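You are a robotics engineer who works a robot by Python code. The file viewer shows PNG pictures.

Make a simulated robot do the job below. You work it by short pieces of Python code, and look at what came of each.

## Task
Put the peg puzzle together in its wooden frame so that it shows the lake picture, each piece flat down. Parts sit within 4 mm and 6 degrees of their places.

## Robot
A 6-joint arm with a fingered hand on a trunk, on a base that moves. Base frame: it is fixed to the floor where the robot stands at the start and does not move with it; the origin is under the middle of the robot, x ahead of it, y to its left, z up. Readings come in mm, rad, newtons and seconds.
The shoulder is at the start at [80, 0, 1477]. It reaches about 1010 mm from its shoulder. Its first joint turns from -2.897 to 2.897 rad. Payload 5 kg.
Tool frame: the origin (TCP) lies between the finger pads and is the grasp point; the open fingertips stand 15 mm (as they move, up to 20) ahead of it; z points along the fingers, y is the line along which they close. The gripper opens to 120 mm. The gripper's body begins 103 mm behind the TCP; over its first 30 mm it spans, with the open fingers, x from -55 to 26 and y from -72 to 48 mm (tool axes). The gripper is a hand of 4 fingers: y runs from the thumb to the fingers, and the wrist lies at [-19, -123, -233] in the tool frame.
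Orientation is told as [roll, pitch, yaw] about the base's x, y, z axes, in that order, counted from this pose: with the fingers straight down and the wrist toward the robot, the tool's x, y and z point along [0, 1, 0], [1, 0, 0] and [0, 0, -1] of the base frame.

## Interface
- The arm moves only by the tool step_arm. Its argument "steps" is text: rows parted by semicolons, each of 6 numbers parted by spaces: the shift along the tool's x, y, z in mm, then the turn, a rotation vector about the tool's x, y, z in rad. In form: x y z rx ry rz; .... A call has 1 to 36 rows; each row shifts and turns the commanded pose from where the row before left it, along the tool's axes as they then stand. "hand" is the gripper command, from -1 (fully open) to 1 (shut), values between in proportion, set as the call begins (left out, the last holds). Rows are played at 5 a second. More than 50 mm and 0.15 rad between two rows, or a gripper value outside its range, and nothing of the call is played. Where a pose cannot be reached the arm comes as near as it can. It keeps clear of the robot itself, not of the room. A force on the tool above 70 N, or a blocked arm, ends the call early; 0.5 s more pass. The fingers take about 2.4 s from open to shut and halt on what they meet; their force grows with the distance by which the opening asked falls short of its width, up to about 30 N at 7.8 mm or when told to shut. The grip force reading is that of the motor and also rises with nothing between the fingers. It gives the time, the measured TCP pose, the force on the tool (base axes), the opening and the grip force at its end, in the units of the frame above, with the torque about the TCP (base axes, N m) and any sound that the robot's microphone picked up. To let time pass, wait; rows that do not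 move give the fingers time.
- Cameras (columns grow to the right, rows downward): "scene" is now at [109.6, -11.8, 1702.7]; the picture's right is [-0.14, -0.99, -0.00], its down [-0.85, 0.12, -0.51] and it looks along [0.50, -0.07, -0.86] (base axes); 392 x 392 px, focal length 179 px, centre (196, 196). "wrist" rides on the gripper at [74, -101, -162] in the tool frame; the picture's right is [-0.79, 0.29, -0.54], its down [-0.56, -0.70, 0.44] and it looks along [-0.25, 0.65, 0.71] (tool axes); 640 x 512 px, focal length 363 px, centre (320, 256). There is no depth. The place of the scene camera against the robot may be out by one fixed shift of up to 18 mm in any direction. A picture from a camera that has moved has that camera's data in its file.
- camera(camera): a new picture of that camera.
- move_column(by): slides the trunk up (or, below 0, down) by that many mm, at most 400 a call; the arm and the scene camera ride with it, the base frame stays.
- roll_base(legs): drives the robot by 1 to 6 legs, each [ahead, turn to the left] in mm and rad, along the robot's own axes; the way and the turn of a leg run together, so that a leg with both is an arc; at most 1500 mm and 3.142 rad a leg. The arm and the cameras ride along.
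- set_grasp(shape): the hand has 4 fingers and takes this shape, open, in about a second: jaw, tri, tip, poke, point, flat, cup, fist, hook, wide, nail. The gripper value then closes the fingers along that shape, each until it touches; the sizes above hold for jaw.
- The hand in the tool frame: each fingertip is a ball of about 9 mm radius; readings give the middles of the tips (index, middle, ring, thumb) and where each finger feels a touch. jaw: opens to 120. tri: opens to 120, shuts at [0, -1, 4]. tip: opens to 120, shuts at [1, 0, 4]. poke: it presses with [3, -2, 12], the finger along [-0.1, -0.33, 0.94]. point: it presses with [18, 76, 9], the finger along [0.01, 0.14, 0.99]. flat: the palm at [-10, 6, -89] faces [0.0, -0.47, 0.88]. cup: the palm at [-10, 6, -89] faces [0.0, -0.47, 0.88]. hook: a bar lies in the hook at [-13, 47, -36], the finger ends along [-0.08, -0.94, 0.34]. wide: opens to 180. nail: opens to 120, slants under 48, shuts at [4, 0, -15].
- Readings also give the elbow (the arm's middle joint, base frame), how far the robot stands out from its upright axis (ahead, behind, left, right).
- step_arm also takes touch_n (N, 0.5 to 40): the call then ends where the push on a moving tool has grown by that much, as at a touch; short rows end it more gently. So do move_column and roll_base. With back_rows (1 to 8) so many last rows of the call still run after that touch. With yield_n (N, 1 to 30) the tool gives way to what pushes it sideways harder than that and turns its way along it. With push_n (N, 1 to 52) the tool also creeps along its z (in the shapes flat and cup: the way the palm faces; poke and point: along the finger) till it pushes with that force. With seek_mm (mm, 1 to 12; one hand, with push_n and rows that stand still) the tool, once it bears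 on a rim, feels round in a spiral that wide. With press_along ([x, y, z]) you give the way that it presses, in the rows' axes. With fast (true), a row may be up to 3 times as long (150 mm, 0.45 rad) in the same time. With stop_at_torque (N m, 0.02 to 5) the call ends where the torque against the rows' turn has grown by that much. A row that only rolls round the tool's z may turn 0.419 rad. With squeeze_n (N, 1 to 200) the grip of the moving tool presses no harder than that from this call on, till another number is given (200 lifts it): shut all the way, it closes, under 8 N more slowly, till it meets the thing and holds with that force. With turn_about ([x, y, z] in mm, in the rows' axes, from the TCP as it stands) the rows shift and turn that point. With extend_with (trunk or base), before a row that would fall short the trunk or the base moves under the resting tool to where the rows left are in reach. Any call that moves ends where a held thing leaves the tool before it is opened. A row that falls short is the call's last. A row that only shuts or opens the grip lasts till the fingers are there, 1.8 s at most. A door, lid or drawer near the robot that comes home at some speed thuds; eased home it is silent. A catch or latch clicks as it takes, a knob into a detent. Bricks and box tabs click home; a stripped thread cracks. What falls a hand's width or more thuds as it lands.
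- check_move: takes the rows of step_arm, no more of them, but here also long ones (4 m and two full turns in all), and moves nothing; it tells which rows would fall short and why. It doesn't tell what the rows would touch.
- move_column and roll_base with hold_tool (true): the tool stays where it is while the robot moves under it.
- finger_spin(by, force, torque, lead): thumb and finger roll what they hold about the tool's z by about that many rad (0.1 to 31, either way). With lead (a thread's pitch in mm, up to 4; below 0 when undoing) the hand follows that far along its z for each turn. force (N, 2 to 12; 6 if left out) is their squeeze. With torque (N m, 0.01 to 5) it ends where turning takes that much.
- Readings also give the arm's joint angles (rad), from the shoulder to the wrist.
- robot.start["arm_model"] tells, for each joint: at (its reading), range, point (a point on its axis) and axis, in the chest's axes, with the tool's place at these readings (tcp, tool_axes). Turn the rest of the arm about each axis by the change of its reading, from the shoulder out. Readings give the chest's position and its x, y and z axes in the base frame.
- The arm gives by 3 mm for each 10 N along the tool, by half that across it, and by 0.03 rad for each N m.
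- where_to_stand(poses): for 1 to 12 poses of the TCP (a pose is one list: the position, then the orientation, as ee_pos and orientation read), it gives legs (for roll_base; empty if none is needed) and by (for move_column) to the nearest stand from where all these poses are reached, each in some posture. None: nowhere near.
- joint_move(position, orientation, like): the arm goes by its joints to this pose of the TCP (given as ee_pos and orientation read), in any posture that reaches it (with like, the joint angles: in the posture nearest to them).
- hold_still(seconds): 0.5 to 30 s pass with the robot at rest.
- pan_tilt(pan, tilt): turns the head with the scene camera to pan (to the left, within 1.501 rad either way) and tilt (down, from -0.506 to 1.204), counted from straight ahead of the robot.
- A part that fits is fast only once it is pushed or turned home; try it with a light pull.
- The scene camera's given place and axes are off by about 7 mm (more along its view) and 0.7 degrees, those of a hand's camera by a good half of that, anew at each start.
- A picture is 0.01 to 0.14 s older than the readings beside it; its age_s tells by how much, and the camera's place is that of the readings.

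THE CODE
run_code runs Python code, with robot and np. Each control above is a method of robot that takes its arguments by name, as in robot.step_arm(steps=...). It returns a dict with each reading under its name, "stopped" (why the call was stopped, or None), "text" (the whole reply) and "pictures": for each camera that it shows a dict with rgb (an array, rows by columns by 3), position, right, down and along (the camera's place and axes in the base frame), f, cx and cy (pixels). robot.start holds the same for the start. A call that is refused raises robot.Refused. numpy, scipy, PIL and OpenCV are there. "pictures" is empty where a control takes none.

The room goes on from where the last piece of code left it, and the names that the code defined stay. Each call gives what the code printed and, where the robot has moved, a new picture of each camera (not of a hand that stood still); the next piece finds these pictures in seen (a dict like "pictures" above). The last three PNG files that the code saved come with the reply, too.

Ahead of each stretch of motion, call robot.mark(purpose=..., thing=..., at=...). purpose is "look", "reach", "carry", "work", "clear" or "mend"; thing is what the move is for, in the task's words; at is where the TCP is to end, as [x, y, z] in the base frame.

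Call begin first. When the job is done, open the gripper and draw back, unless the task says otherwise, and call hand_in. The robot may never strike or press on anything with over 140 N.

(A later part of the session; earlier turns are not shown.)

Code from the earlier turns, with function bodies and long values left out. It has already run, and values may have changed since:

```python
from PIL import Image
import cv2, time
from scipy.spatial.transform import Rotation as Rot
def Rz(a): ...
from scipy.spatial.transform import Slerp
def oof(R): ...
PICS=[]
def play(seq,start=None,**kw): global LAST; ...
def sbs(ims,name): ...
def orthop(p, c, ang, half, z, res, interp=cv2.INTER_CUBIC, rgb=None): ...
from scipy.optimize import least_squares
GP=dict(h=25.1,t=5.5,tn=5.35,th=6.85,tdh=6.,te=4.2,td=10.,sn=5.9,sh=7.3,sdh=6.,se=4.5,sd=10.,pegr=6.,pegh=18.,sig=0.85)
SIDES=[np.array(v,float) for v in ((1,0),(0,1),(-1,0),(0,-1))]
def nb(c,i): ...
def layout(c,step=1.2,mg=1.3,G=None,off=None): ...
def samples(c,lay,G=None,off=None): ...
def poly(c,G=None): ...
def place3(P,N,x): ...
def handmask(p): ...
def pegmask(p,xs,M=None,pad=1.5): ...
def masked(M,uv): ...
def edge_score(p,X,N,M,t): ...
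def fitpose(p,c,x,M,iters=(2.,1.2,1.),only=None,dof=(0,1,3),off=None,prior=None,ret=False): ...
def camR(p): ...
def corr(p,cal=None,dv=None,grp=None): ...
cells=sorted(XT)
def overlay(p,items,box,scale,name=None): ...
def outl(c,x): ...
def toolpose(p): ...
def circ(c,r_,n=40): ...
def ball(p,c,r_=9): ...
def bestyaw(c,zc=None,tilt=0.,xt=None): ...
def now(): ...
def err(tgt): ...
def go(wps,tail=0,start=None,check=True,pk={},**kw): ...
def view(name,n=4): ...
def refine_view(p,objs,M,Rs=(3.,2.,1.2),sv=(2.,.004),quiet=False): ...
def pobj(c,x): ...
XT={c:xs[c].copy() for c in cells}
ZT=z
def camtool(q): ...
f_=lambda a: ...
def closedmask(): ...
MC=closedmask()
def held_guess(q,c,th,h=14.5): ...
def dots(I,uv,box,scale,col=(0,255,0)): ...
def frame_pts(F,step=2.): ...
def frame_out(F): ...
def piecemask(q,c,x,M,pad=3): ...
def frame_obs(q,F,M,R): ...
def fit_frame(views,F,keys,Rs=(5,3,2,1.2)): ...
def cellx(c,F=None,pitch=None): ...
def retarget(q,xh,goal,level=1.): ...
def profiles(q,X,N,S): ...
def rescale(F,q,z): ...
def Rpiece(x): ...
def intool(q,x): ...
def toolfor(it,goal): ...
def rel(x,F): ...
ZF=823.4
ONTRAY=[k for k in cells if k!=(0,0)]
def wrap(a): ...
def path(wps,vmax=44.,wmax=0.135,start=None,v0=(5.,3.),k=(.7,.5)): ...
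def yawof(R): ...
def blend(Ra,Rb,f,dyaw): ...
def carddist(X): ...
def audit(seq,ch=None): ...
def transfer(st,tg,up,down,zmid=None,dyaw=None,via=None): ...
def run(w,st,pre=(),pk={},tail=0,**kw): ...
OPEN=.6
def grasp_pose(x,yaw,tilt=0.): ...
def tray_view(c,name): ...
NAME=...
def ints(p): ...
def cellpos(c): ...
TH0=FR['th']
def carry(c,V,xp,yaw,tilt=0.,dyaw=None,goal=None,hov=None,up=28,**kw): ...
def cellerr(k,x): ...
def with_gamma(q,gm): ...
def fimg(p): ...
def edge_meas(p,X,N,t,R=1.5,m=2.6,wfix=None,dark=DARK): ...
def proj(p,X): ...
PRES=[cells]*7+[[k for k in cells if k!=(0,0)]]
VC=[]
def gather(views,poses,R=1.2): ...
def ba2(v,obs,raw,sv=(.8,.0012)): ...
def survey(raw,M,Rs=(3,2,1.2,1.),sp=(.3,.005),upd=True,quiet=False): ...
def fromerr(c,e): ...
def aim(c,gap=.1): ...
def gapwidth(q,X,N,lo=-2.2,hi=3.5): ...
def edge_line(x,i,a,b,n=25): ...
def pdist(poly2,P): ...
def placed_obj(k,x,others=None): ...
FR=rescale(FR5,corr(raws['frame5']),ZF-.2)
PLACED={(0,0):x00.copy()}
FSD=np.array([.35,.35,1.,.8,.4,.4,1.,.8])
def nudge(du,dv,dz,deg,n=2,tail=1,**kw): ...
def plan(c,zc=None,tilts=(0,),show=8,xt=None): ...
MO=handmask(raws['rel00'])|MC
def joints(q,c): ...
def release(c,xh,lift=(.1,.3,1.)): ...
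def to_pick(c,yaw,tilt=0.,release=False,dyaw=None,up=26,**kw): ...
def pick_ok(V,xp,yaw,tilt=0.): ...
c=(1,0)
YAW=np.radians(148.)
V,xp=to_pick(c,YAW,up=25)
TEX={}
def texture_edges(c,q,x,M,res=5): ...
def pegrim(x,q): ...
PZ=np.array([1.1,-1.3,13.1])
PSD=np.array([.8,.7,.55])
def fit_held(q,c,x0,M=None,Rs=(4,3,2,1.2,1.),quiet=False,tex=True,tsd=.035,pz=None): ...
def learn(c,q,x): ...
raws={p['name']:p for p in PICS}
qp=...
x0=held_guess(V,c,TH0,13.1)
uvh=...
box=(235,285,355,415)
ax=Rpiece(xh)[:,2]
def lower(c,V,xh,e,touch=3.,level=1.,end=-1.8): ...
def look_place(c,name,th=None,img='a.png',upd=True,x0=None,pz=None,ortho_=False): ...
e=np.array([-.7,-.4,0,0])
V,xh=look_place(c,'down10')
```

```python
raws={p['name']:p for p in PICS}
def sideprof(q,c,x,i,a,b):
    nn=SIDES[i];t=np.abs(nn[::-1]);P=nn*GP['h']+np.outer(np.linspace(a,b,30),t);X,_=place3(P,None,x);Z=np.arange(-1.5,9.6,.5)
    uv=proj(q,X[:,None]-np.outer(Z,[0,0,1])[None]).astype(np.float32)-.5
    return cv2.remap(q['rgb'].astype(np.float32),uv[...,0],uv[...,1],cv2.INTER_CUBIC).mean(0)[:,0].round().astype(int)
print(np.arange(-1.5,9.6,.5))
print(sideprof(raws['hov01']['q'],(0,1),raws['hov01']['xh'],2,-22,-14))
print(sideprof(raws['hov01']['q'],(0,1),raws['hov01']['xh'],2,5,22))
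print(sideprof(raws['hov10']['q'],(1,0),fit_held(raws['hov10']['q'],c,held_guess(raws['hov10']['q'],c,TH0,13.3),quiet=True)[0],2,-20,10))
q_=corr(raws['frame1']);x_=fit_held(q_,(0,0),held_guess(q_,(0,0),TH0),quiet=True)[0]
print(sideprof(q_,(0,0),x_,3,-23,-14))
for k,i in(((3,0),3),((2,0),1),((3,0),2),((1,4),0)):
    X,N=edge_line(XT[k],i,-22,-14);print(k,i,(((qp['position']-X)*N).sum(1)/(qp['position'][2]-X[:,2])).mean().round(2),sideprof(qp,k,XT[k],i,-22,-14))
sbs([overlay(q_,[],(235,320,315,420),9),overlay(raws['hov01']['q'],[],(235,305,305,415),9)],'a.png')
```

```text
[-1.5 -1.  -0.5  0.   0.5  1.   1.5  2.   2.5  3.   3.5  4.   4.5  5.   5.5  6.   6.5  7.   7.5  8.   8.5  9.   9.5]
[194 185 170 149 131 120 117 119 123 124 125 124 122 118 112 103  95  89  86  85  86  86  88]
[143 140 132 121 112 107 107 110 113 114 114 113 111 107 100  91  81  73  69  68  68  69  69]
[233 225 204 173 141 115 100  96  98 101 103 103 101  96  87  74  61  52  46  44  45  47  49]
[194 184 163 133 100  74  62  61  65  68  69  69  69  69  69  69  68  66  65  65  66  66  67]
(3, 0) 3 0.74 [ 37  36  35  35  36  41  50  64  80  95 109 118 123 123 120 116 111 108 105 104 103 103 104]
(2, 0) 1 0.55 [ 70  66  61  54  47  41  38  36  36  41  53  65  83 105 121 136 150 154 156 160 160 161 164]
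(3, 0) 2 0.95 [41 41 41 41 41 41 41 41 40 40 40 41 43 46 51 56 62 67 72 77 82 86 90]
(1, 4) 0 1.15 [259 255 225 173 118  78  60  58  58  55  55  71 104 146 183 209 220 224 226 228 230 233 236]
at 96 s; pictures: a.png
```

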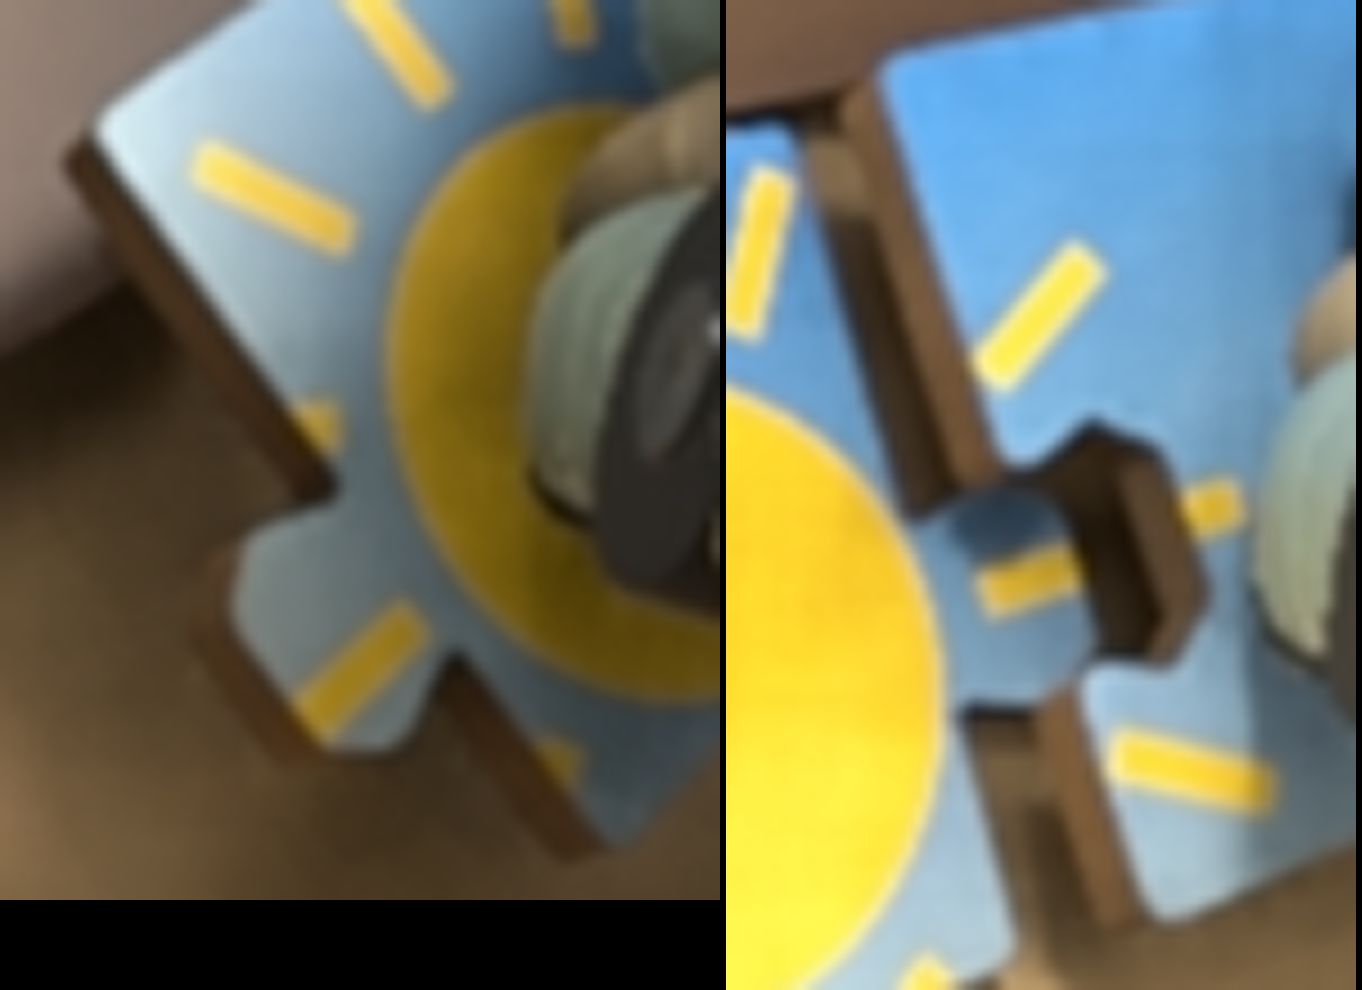

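```python
THK=6.0
def fit_held(q,c,x0,M=None,Rs=(4,3,2,1.2,1.),quiet=False,tex=True,tsd=.035,pz=None,rest=None):
    """rest: (point on the piece, height over ZF) known from contact"""
    M=MC if M is None else M;pz=PZ if pz is None else pz
    x=np.array(x0,float);P,N,si,kn=samples(c,layout(c,.7,1.2));wt=np.where(kn,1.6,1.);t=np.full(len(P),THK-.3);no=len(P)
    if tex and c in TEX and len(TEX[c][0]): P=np.r_[P,TEX[c][0]];N=np.r_[N,TEX[c][1]];wt=np.r_[wt,np.full(len(TEX[c][0]),1.3)];t=np.r_[t,np.zeros(len(TEX[c][0]))]
    tp,tR=camtool(q)
    for R in Rs:
        X,NN=place3(P,N,x);m=edge_meas(q,X,NN,t,R=R,dark=np.array([85,62,40.]));ok=m['ok']&~masked(M,m['uv'])&(m['sd']<.5)
        if R>2.5: ok[no:]=False
        sd=m['sd'][ok]*wt[ok]
        def f(xx):
            ax=Rpiece(xx)[:,2];a=tR.T@(xx[:3]+9*ax-tp)
            rr=0 if rest is None else (place3(np.array([rest[0]],float),None,xx)[0][0,2]-ZF-rest[1])/.1
            return np.r_[((proj(q,place3(P[ok],None,xx)[0])-m['uv'][ok])*m['ni'][ok]).sum(1)/sd/2,(np.r_[a[:2],a[2]+9]-pz)/PSD,xx[4:]/tsd,rr]
        o=least_squares(f,x,loss='soft_l1',f_scale=.7,x_scale=[1,1,1,.03,.03,.03]);x=o.x
    s_=np.sqrt(np.diag(np.linalg.pinv(o.jac.T@o.jac)));rms=np.sqrt(np.mean(np.minimum((o.fun[:-6]*sd*2)**2,1)))
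    if not quiet: print('held n',ok[:no].sum(),ok[no:].sum(),'rms px %.2f'%rms,'tilt',np.degrees(x[4:]),'sd',s_[:3],np.degrees(s_[3:]))
    return x,m['uv'][ok]
xr,uvh=fit_held(V,c,xh,Rs=(1.5,1.),rest=((0,26),6.15));print(cellerr(c,xr),intool(V,xr)[0])
box=(240,290,330,350)
A=overlay(V,[(outl(c,xr),(255,0,0)),(outl((0,0),PLACED[0,0]),(0,0,255))],box,10);B=overlay(V,[],box,10)
B=np.clip((B.astype(float)-130)*2.6,0,255).astype(np.uint8);sbs([A,B],'a.png')
```

```text
held n 112 90 rms px 0.22 tilt [0.254 2.767] sd [0.155 0.208 0.308] [0.272 0.424 0.576]
[-0.521 -0.384  4.93  -0.401] [ 1.315 -1.289 14.321]
at 96 s; pictures: a.png
```

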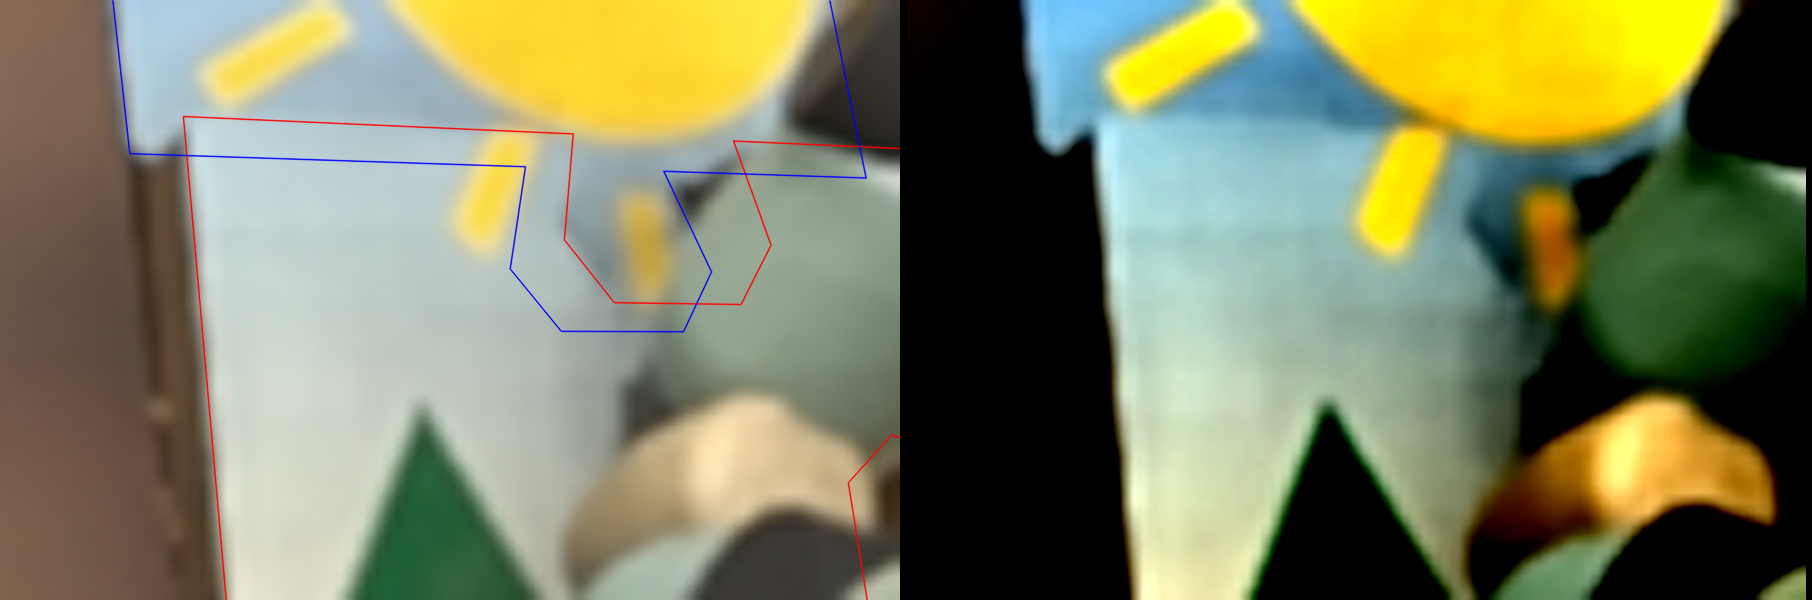

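```python
def steps_rel(lst,**kw):
    """rows as cumulative (du,dv,dz,deg) in frame axes, turning about the tool's own place"""
    st=now();play([(st[0]+Rz(FR['th'])@np.array(a[:3],float),Rz(np.radians(a[3]))@st[1]) for a in lst],start=st,**kw)
robot.mark(purpose="work",thing=NAME[c],at=ints(now()[0]-[0,0,5]))
d=(-.35,-.25,.4)
steps_rel([(d[0]*.6,d[1]*.6,.7,d[2]*.6),(d[0],d[1],.6,d[2])]+[(d[0],d[1],z_,d[2]) for z_ in(-.6,-1.9,-3.2,-4.4,-5.5,-6.4,-7.2)],touch_n=3.)
V,xh=look_place(c,'down10b',pz=np.array([1.2,-1.3,14.]))
```

```text
t 97.5 pos [864.2, 202.1, 842.1] ori [0.002, -0.022, 2.552] F [-1.4, 0.8, 1.3] open 6.9 grip 10.2 stopped stopped in row 6: the force on the tool changed by as much as was asked; the commanded pose now lies on the row's line, as far along as the tool got q [0.808, 0.307, 0.0, 1.827, 0.148, -1.477, -0.216] chestz 1303.9
dv [-1.958 -0.708 -0.204  1.381 -0.129 -0.696] frame {1: (1, 0.06), 4: (55, -0.62)}
   (0, 0) n 66 rms 0.19 off [-0.845 -0.186 -0.254] moved [-0.085 -0.024]
   (0, 1) n 38 rms 0.11 off [-0.789 -0.361  0.463] moved [-0.021  0.051]
held n 108 90 rms px 0.19 tilt [0.116 4.516] sd [0.171 0.272 0.416] [0.257 0.422 0.533]
HELD off [-4.112  1.993  1.658  0.202] in tool [ 1.766 -1.339 13.979]
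at 98 s; pictures: scene, wrist, a.png
```

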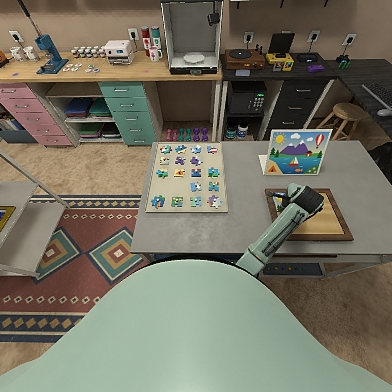

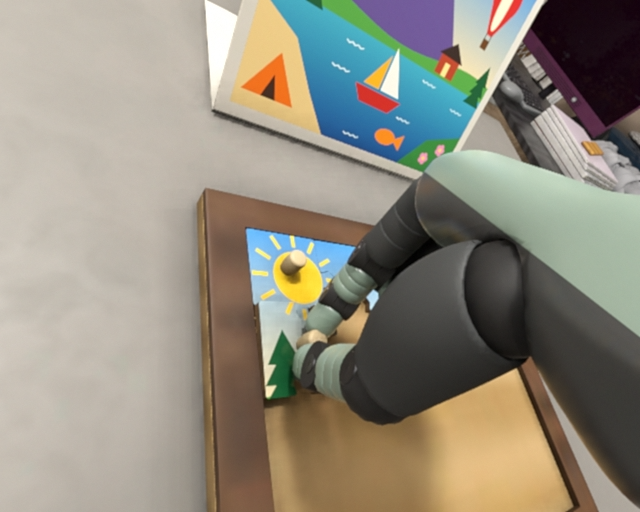

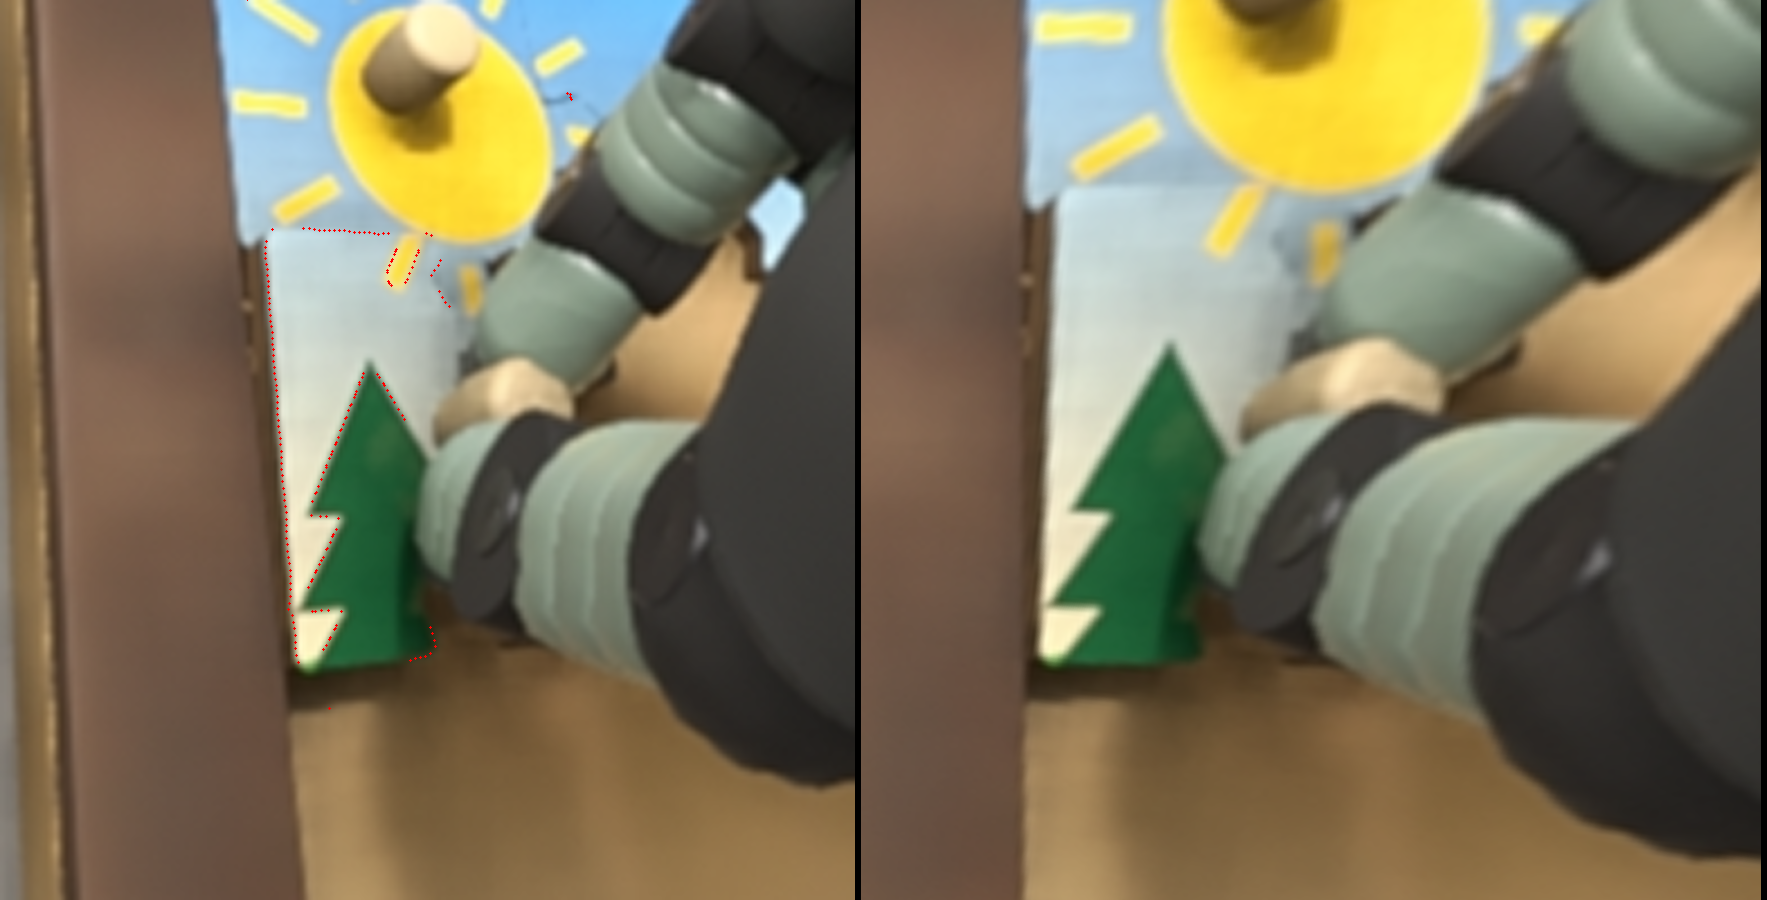

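```python
PLACED={k:x.copy() for k,x in raws['down10']['placed'].items()}
TVIEWS=[(q_,ks) for q_,ks in zip(VC,PRES)]+[(qp,[k for k in cells if k not in((0,0),(0,1))])]
TEXALL={}
def learn_all(k):
    cand=[]
    for q_,ks in TVIEWS:
        if k not in ks or ((XT[k][:3]-q_['position'])@q_['along'])<80: continue
        uv=proj(q_,XT[k][:3])
        if not(-30<uv[0]<670 and -30<uv[1]<540): continue
        d=np.linalg.norm(XT[k][:3]-q_['position']);cand.append((d*d/(q_['position'][2]-ZT),q_,ks))
    Ps=np.zeros((0,2));Ns=np.zeros((0,2))
    for sc_,q_,ks in sorted(cand,key=lambda a:a[0])[:4]:
        if sc_>620: break
        M=pegmask(q_,[XT[j] for j in ks],handmask(q_)|MO);x=fitpose(q_,k,XT[k],M,iters=(1.2,1.))
        if x is None or np.abs(x-XT[k])[:2].max()>.5: x=XT[k]
        P,N=texture_edges(k,q_,x,M)
        if len(Ps) and len(P): new=np.linalg.norm(P[:,None]-Ps[None],axis=2).min(1)>1.2;P,N=P[new],N[new]
        Ps=np.r_[Ps,P];Ns=np.r_[Ns,N]
    TEXALL[k]=(Ps,Ns)
for k in cells: learn_all(k)
print({k:len(v_[0]) for k,v_ in TEXALL.items()})
I=np.full((4*260+200,5*260+200,3),255,np.uint8)
for k in cells:
    T=lambda P:np.round(np.c_[(P[:,0]+52*k[1]+46)*5,(-P[:,1]+52*k[0]+46)*5]).astype(np.int32)
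    cv2.polylines(I,[T(poly(k))],True,(0,0,0),1)
    for u in T(TEXALL[k][0]): cv2.circle(I,tuple(map(int,u)),1,(255,0,0),-1)
Image.fromarray(I).save('b.png')
def placed_obj(k,x,others=None):
    others=PLACED if others is None else others
    P,N,si,kn=samples(k,layout(k,.8,1.2));X,_=place3(P,N,x);wf=np.full(len(P),np.nan)
    for i in range(4):
        s_=si==i;n=nb(k,i)
        if n is None: wf[s_]=np.clip(-pdist(frame_out(FR)[0][:,:2],X[s_,:2])+.1,.35,2.5)
        elif n in others: wf[s_]=np.clip(pdist(outl(n,others[n])[:,:2],X[s_,:2])+.2,.3,2.5)
    keep_=~(kn&~np.isnan(wf));Pt,Nt=TEXALL[k]
    return np.r_[P[keep_],Pt],np.r_[N[keep_],Nt],np.r_[wf[keep_],np.zeros(len(Pt))]
def coarse_view(raw,M,rng=4.5):
    q=corr(raw);X,N,K=frame_pts(FR);X,N=[X],[N]
    for k,x in PLACED.items():
        a,b=place3(*placed_obj(k,x)[:2],x);X.append(a[::2]);N.append(b[::2])
    X,N=np.concatenate(X),np.concatenate(N);s_=(X-q['position'])@q['along']>60;X,N=X[s_],N[s_];s_=~masked(cv2.dilate(M,np.ones((9,9),np.uint8)),proj(q,X));X,N=X[s_],N[s_]
    d=np.arange(-rng,rng+.01,.5);D=np.stack(np.meshgrid(d,d,[0.],indexing='ij'),-1).reshape(-1,1,3)
    sc_,vis=edge_score(q,X+D,N,np.zeros_like(M),0.);return camR(q).T@-D[sc_.sum(1).argmax(),0]
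def survey(raw,M,Rs=(3,2,1.2,1.),sp=(.3,.005),upd=True,quiet=False):
    """camera pose and placed pieces from one picture"""
    q=corr(raw);ks=[];PO={}
    for k,x in PLACED.items():
        PO[k]=placed_obj(k,x);X,_=place3(*PO[k][:2],x)
        if ((X-q['position'])@q['along']).min()>50 and (~masked(M,proj(q,X))).sum()>15: ks.append(k)
    n0=6+3*len(ks);v=np.zeros(n0+8);v[:3]=coarse_view(raw,M)
    def xs_(v): return {k:PLACED[k]+[v[6+3*i],v[7+3*i],0,v[8+3*i]] for i,k in enumerate(ks)}
    XF,NF,KF=frame_pts(FR)
    for R in Rs:
        q=corr(raw,dv=v[:6]);xs=xs_(v);O={}
        for k in ks:
            P,N,wf=PO[k];X,NN=place3(P,N,xs[k]);m=edge_meas(q,X,NN,5.3,R=R,wfix=wf,dark=np.array([45,33,22.]));ok=m['ok']&~masked(M,m['uv'])&(m['sd']<.5)
            O[k]=(P[ok],m['uv'][ok],m['ni'][ok],m['sd'][ok]*np.where((np.abs(np.abs(P[ok]).max(1)-GP['h'])>.01),1.5,1)*np.where(m['top'][ok].min(1)>250,1.5,1)*np.where(wf[ok]>0,1.5,1))
        Mf=M.copy()
        for k,x in PLACED.items():
            if ((outl(k,x)-q['position'])@q['along']).min()>30: Mf=piecemask(q,k,x,Mf,pad=3)
        try: fo=frame_obs(q,FR,Mf,max(R,2.))
        except cv2.error: fo=(np.zeros(0,int),np.zeros((0,2)),np.zeros((0,2)),np.zeros(0),np.zeros(0,int))
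        def f(v):
            q=corr(raw,dv=v[:6]);xs=xs_(v)
            r=[((proj(q,place3(O[k][0],None,xs[k])[0])-O[k][1])*O[k][2]).sum(1)/O[k][3]/2 for k in ks]
            r.append(((proj(q,XF[fo[0]]+NF[fo[0]]*v[n0:][fo[4]][:,None])-fo[1])*fo[2]).sum(1)/fo[3]/2.5)
            return np.concatenate(r+[v[:6]/([1.3]*3+[.002]*3),v[6:n0]/np.tile([sp[0],sp[0],sp[1]],len(ks)),v[n0:]/FSD])
        o=least_squares(f,v,loss='soft_l1',f_scale=.7,x_scale=[1]*3+[.003]*3+[1,1,.03]*len(ks)+[1]*8);v=o.x
    q=corr(raw,dv=v[:6]);xs=xs_(v);j=0;info={}
    for k in ks:
        n=len(O[k][0]);info[k]=(n,float(np.sqrt(np.mean(np.minimum((o.fun[j:j+n]*O[k][3]*2)**2,1)))) if n else 0);j+=n
    if not quiet:
        print('dv',v[:6]*[1,1,1,1e3,1e3,1e3],'frame',{int(k):(int((fo[4]==k).sum()),round(float(v[n0+k]),2)) for k in np.unique(fo[4])})
        for k in ks: print('  ',k,'n %d rms %.2f'%info[k],'off',cellerr(k,xs[k])[[0,1,3]],'moved',(xs[k]-PLACED[k])[:2])
    if upd: PLACED.update(xs)
    return q,np.concatenate([O[k][1] for k in ks]+[fo[1]])
raws={p['name']:p for p in PICS}
for nm in('rel01','hov10','down10','down10b'):
    r_=raws[nm];q_,uv=survey(r_,r_['M'],upd=(nm!='down10b') or True);r_['q']=q_;r_['placed']={k:x.copy() for k,x in PLACED.items()}
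    if nm!='rel01':
        x_,_=fit_held(q_,c,held_guess(q_,c,TH0,14),pz=np.array([1.2,-1.3,14.]));print(nm,'HELD',cellerr(c,x_),intool(q_,x_)[0],'top edge',place3(np.array([[-25,26.],[25,26]]),None,x_)[0][:,2]-ZF)
V=q_;xh=x_
sbs([dots(overlay(V,[(outl(c,xh),(0,0,255))],(200,200,390,420),4.5),uv,(200,200,390,420),4.5,(255,0,0)),orthop(V,cellx(c),FR['th'],50,ZF,9)],'a.png')
```

```text
{(0, 0): 190, (0, 1): 62, (0, 2): 82, (0, 3): 2, (0, 4): 189, (1, 0): 169, (1, 1): 72, (1, 2): 52, (1, 3): 37, (1, 4): 106, (2, 0): 241, (2, 1): 43, (2, 2): 121, (2, 3): 4, (2, 4): 13, (3, 0): 132, (3, 1): 48, (3, 2): 15, (3, 3): 30, (3, 4): 229}
dv [-0.303 -0.006  0.314  0.867 -0.344 -1.089] frame {1: (10, 0.07), 3: (48, 0.15), 4: (66, 0.03), 5: (6, -0.01), 7: (37, 0.57)}
   (0, 0) n 431 rms 0.26 off [-0.932 -0.379 -0.086] moved [ 0.104 -0.118]
   (0, 1) n 137 rms 0.19 off [-0.829 -0.31   0.477] moved [-0.074  0.013]
dv [-1.049 -0.571  2.132 -0.477  1.861 -1.225] frame {1: (37, -0.06), 2: (11, 0.3), 3: (49, 0.72), 4: (60, -0.26), 5: (2, -0.05), 7: (37, 0.12)}
   (0, 0) n 282 rms 0.20 off [-0.856 -0.317 -0.035] moved [-0.059  0.078]
   (0, 1) n 107 rms 0.24 off [-0.832 -0.335  0.571] moved [ 0.025 -0.004]
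held n 123 90 rms px 0.20 tilt [-0.311 -0.927] sd [0.17  0.324 0.511] [0.24  0.432 0.48 ]
hov10 HELD [ 0.622  1.105 10.89  -1.271] [ 1.157 -1.61  14.416] top edge [10.573 10.35 ]
dv [-0.39  -0.299  1.792 -2.029  1.938 -0.357] frame {1: (22, -0.01), 2: (5, 0.45), 3: (44, 0.79), 4: (58, -0.32), 5: (1, -0.01), 7: (26, 0.07)}
   (0, 0) n 281 rms 0.19 off [-0.736 -0.264 -0.025] moved [-0.048  0.122]
   (0, 1) n 99 rms 0.22 off [-0.889 -0.337  0.635] moved [-0.001 -0.057]
held n 112 90 rms px 0.22 tilt [0.205 2.624] sd [0.177 0.298 0.453] [0.261 0.451 0.538]
down10 HELD [ 0.009  0.7    3.843 -0.527] [ 1.462 -1.502 13.932] top edge [5.    5.073]
dv [ 1.481 -0.709  1.094 -1.251  4.331 -1.824] frame {1: (22, 0.0), 3: (47, 1.09), 4: (58, -0.44), 5: (1, -0.05), 7: (28, -0.14)}
   (0, 0) n 262 rms 0.18 off [-0.607 -0.144 -0.141] moved [-0.115  0.133]
   (0, 1) n 86 rms 0.19 off [-1.003 -0.345  0.665] moved [ 0.004 -0.114]
held n 108 90 rms px 0.19 tilt [0.338 4.375] sd [0.169 0.274 0.416] [0.258 0.423 0.533]
down10b HELD [0.245 1.245 2.971 0.055] [ 1.767 -1.342 13.977] top edge [4.881 5.036]
at 98 s; pictures: b.png, a.png
```

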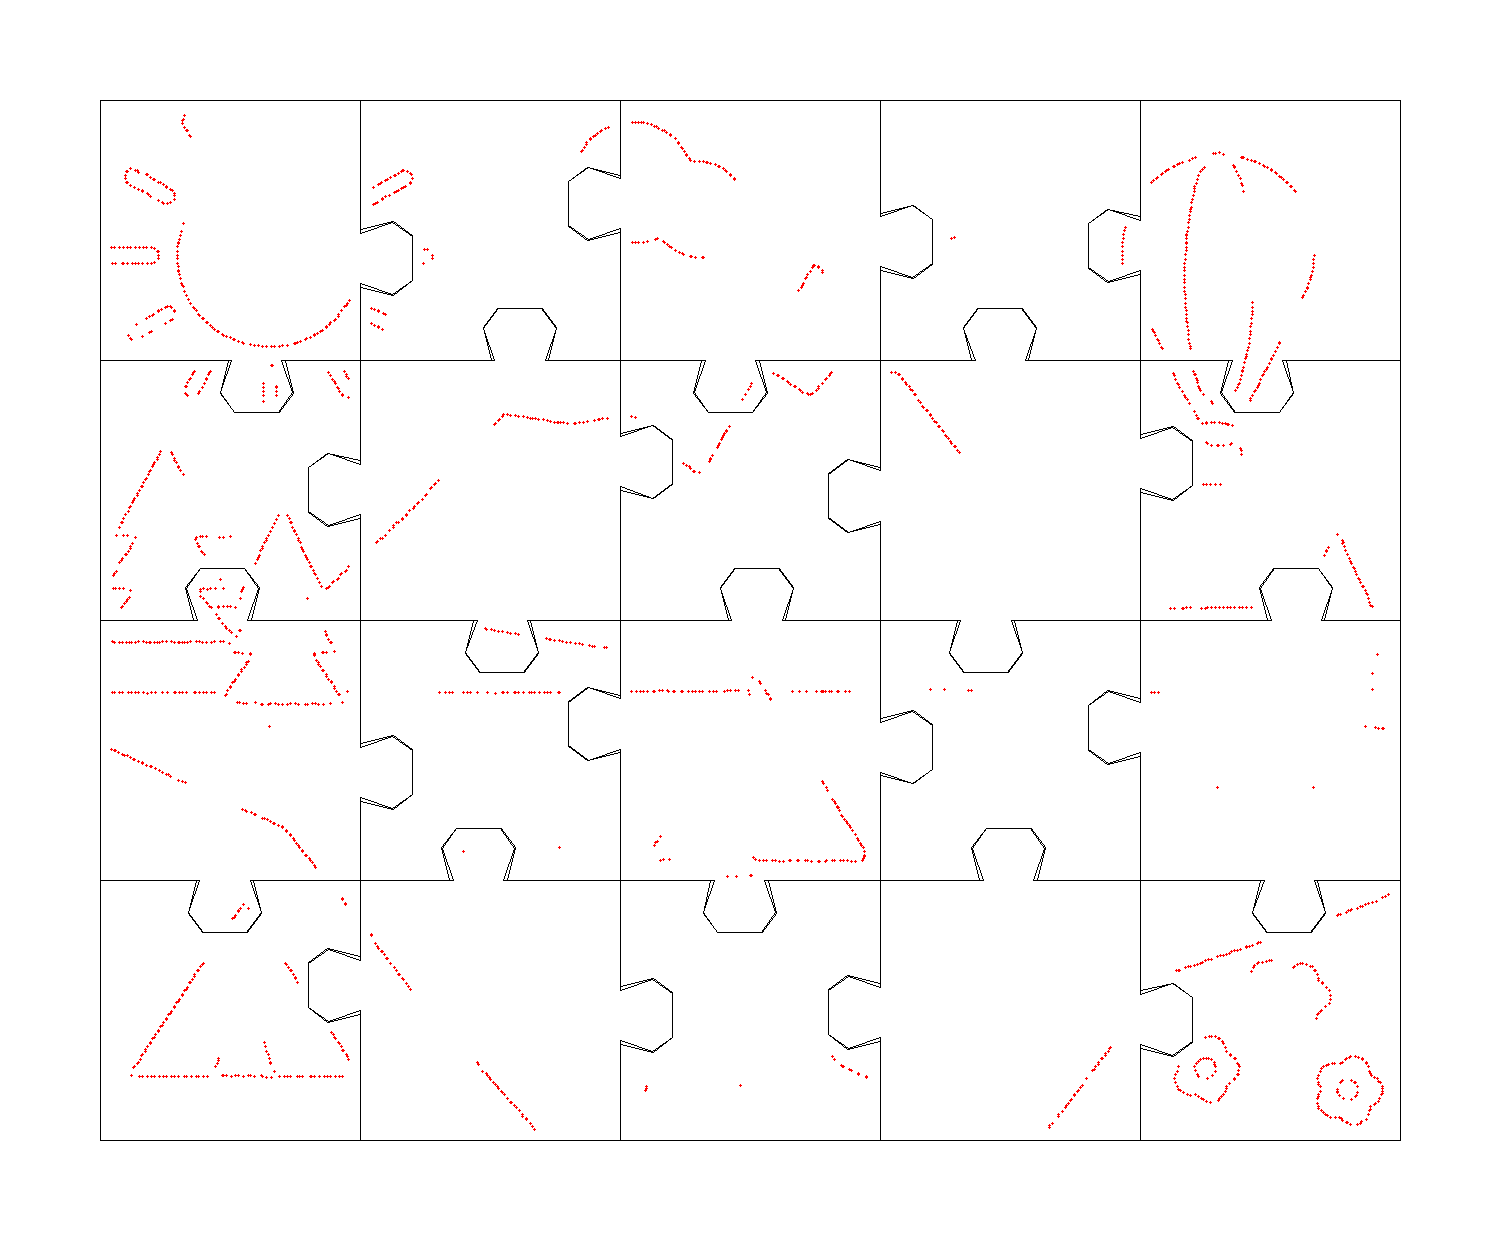

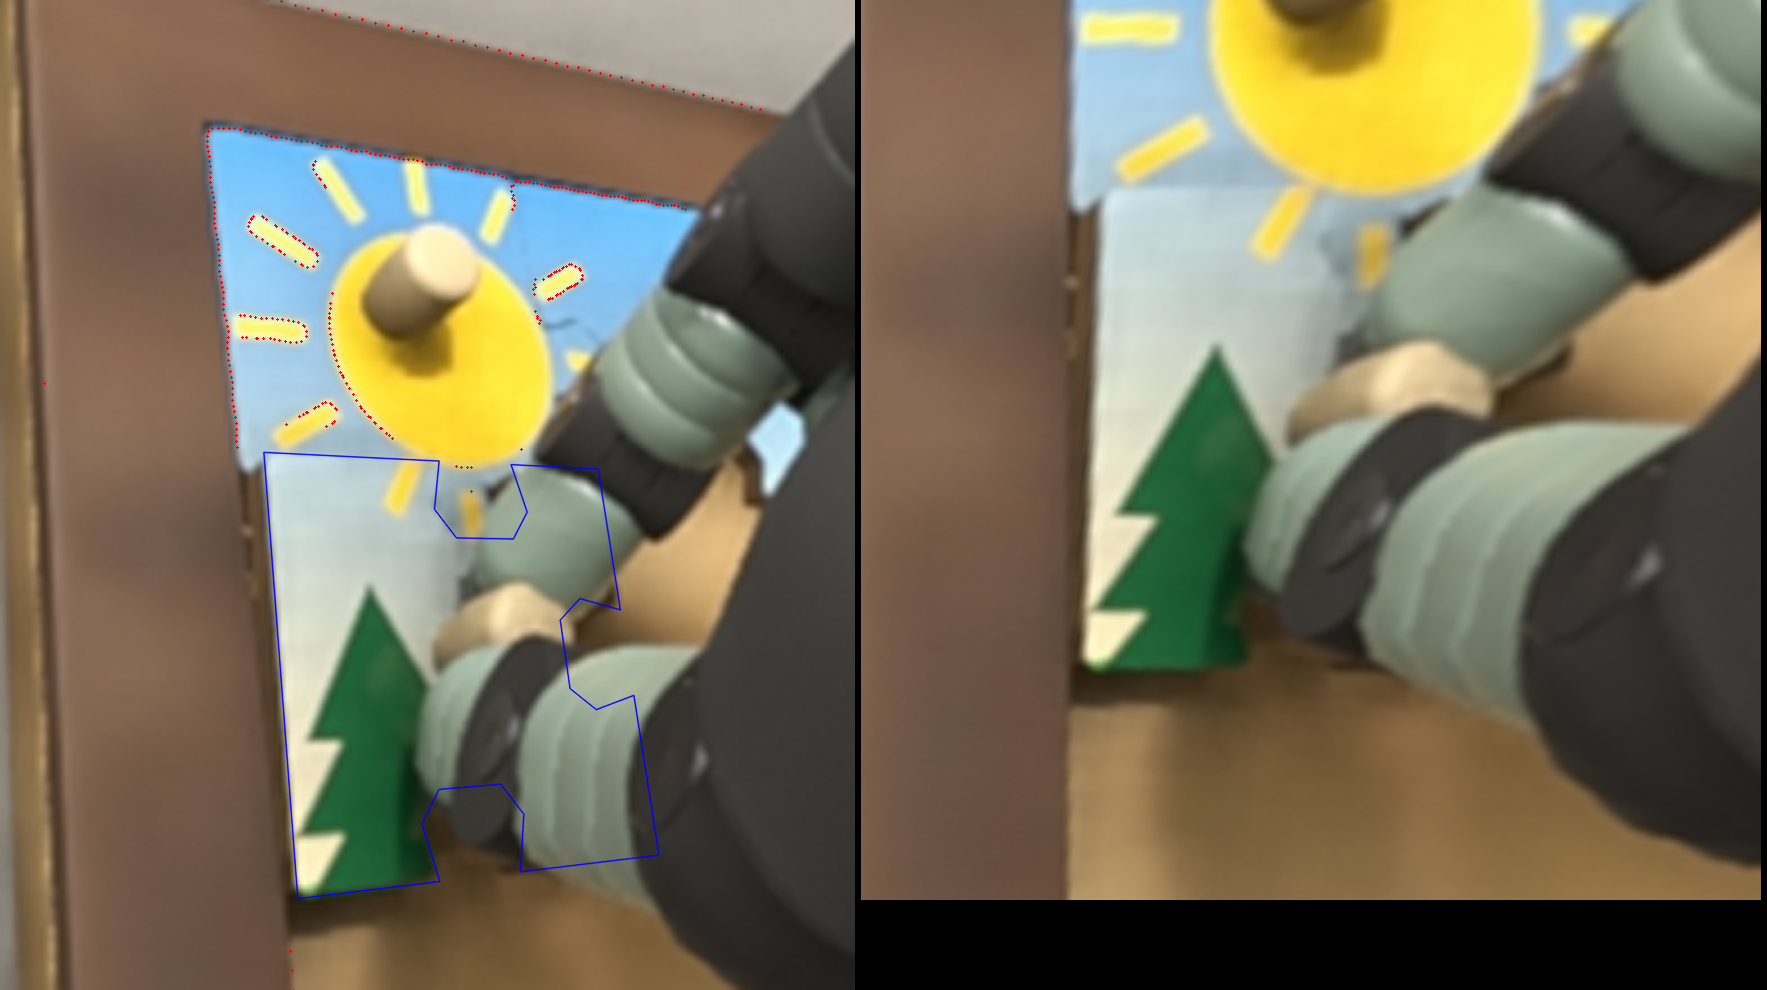

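```python
robot.mark(purpose="mend",thing=NAME[c],at=ints(now()[0]-[0,0,3]))
r_=(xh[:3]-V['position']);xm=xh.copy();xm[:3]+=r_/r_[2]*.5;print(cellerr(c,xm))
e=np.array([-.56,-.42,0,-.1]);seq=[]
for f,h in [(.35,5.6),(.8,7.),(1,7.2),(1,6.2),(1,4.8),(1,3.2),(1,1.6),(1,.3),(1,-.8),(1,-1.8)]:
    ee=e.copy();ee[2]=h;g=fromerr(c,ee);g[:2]=xm[:2]+f*(g[:2]-xm[:2]);g[3]=xm[3]+f*wrap(g[3]-xm[3]);seq.append(retarget(V,xm,g,f))
play(seq,start=camtool(V),touch_n=3.)
V,xh=look_place(c,'down10c',pz=np.array([1.4,-1.3,14.]))
```

```text
[-0.088  1.108  3.471  0.055]
t 99.6 pos [864.4, 200.3, 842.0] ori [-0.038, 0.045, 2.552] F [0.1, 0.9, -0.4] open 7.0 grip 9.8 stopped stopped in row 8: the force on the tool changed by as much as was asked; the commanded pose now lies on the row's line, as far along as the tool got q [0.78, 0.342, 0.0, 1.799, 0.089, -1.539, -0.213] chestz 1303.9
dv [-0.936 -0.564  0.935 -0.665  2.295 -0.671] frame {1: (22, -0.1), 2: (6, 0.65), 3: (47, 0.8), 4: (58, 0.02), 5: (3, 0.04), 7: (32, 0.08)}
   (0, 0) n 300 rms 0.18 off [-0.574 -1.022  0.225] moved [0.879 0.001]
   (0, 1) n 97 rms 0.24 off [-0.789 -0.219  0.756] moved [-0.118  0.218]
held n 110 90 rms px 0.22 tilt [ 2.324 -5.773] sd [0.201 0.436 0.682] [0.32  0.622 0.645]
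HELD off [ 0.01  -1.448  2.574 -0.696] in tool [ 0.407 -1.547 14.546]
at 100 s; pictures: scene, wrist, a.png
```

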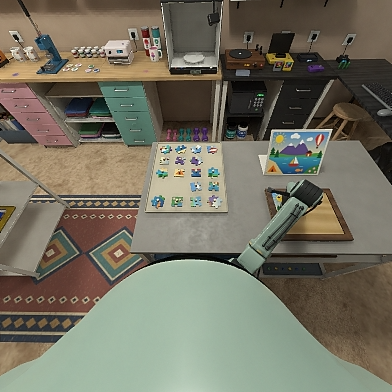

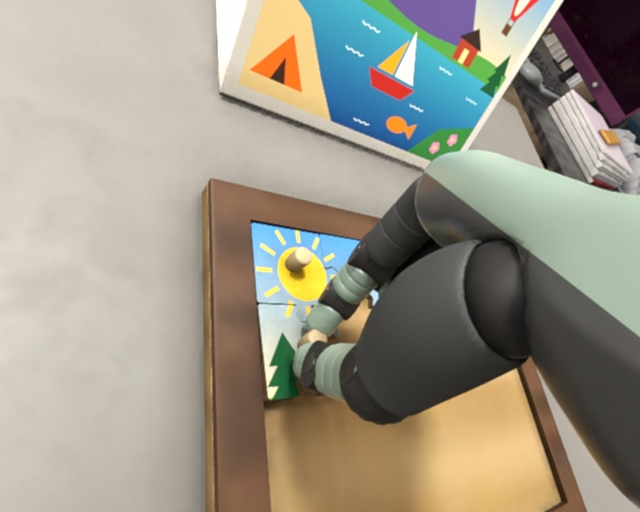

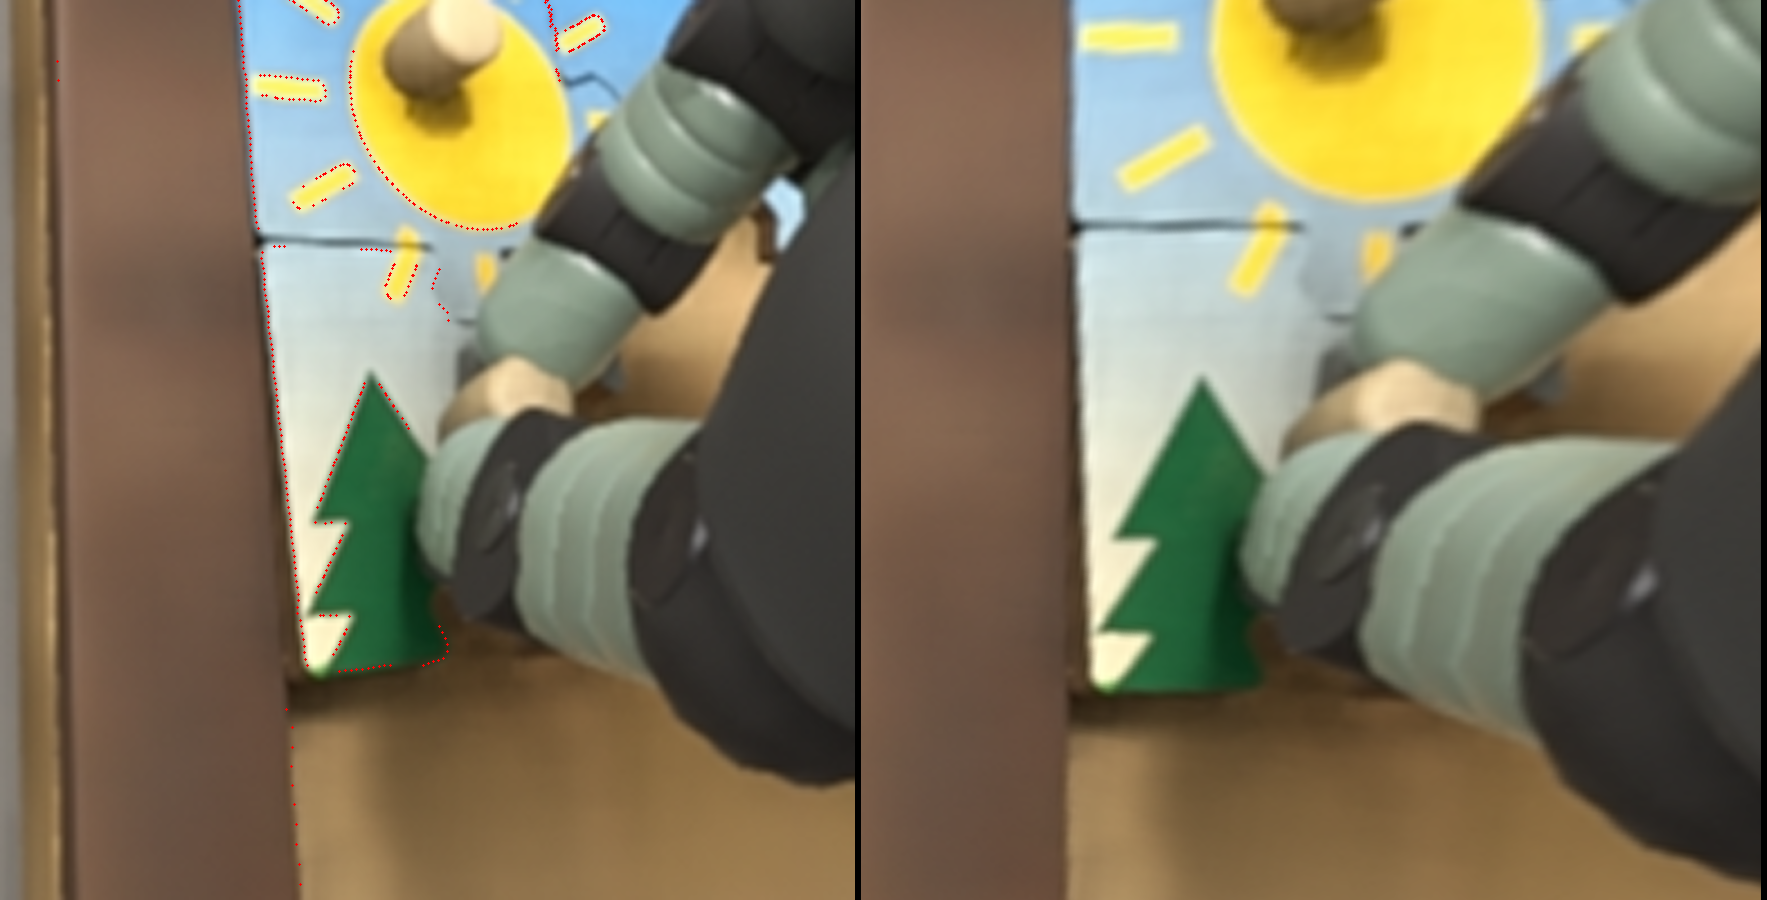

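```python
r_=raws['hov10'];x_,_=fit_held(r_['q'],c,held_guess(r_['q'],c,TH0,14),pz=np.array([1.2,-1.3,14.]),quiet=True);IT=intool(r_['q'],x_)
IT=(np.array([1.2,-1.5,14.1]),IT[1])
st=camtool(V);t1=toolfor(IT,fromerr(c,[-.7,.2,-.7,0]));print(t1[0]-st[0],oof(t1[1]))
sl=Slerp([0,1],Rot.from_matrix([st[1],t1[1]]))
seq=[(st[0]+f*(t1[0]-st[0]),sl(f).as_matrix()) for f in(.15,.4,.65,.87,1,1)]
play(seq,start=st)
V,xh=look_place(c,'down10d',pz=np.array([1.2,-1.3,14.]))
```

```text
[-0.153 -0.059 -3.617] [-0.001 -0.017  2.55 ]
t 100.9 pos [865.1, 199.0, 838.6] ori [0.001, -0.01, 2.552] F [0.4, 1.0, 0.5] open 7.0 grip 10.1 stopped None q [0.805, 0.307, 0.0, 1.819, 0.145, -1.478, -0.216] chestz 1304.0
dv [ 0.84  -1.029  1.933  0.107  1.813 -1.297] frame {1: (22, -0.07), 2: (1, 0.42), 3: (41, 0.74), 4: (57, -0.12), 5: (7, 0.11), 7: (23, 0.17)}
   (0, 0) n 295 rms 0.18 off [-0.58  -0.932 -0.019] moved [-0.091 -0.003]
   (0, 1) n 96 rms 0.23 off [-0.671 -0.331  0.878] moved [0.116 0.114]
held n 83 90 rms px 0.18 tilt [ 0.23  -1.483] sd [0.191 0.32  0.482] [0.282 0.506 0.574]
HELD off [-0.294 -0.334 -0.317  0.053] in tool [ 0.679 -1.831 14.111]
at 101 s; pictures: scene, wrist, a.png
```

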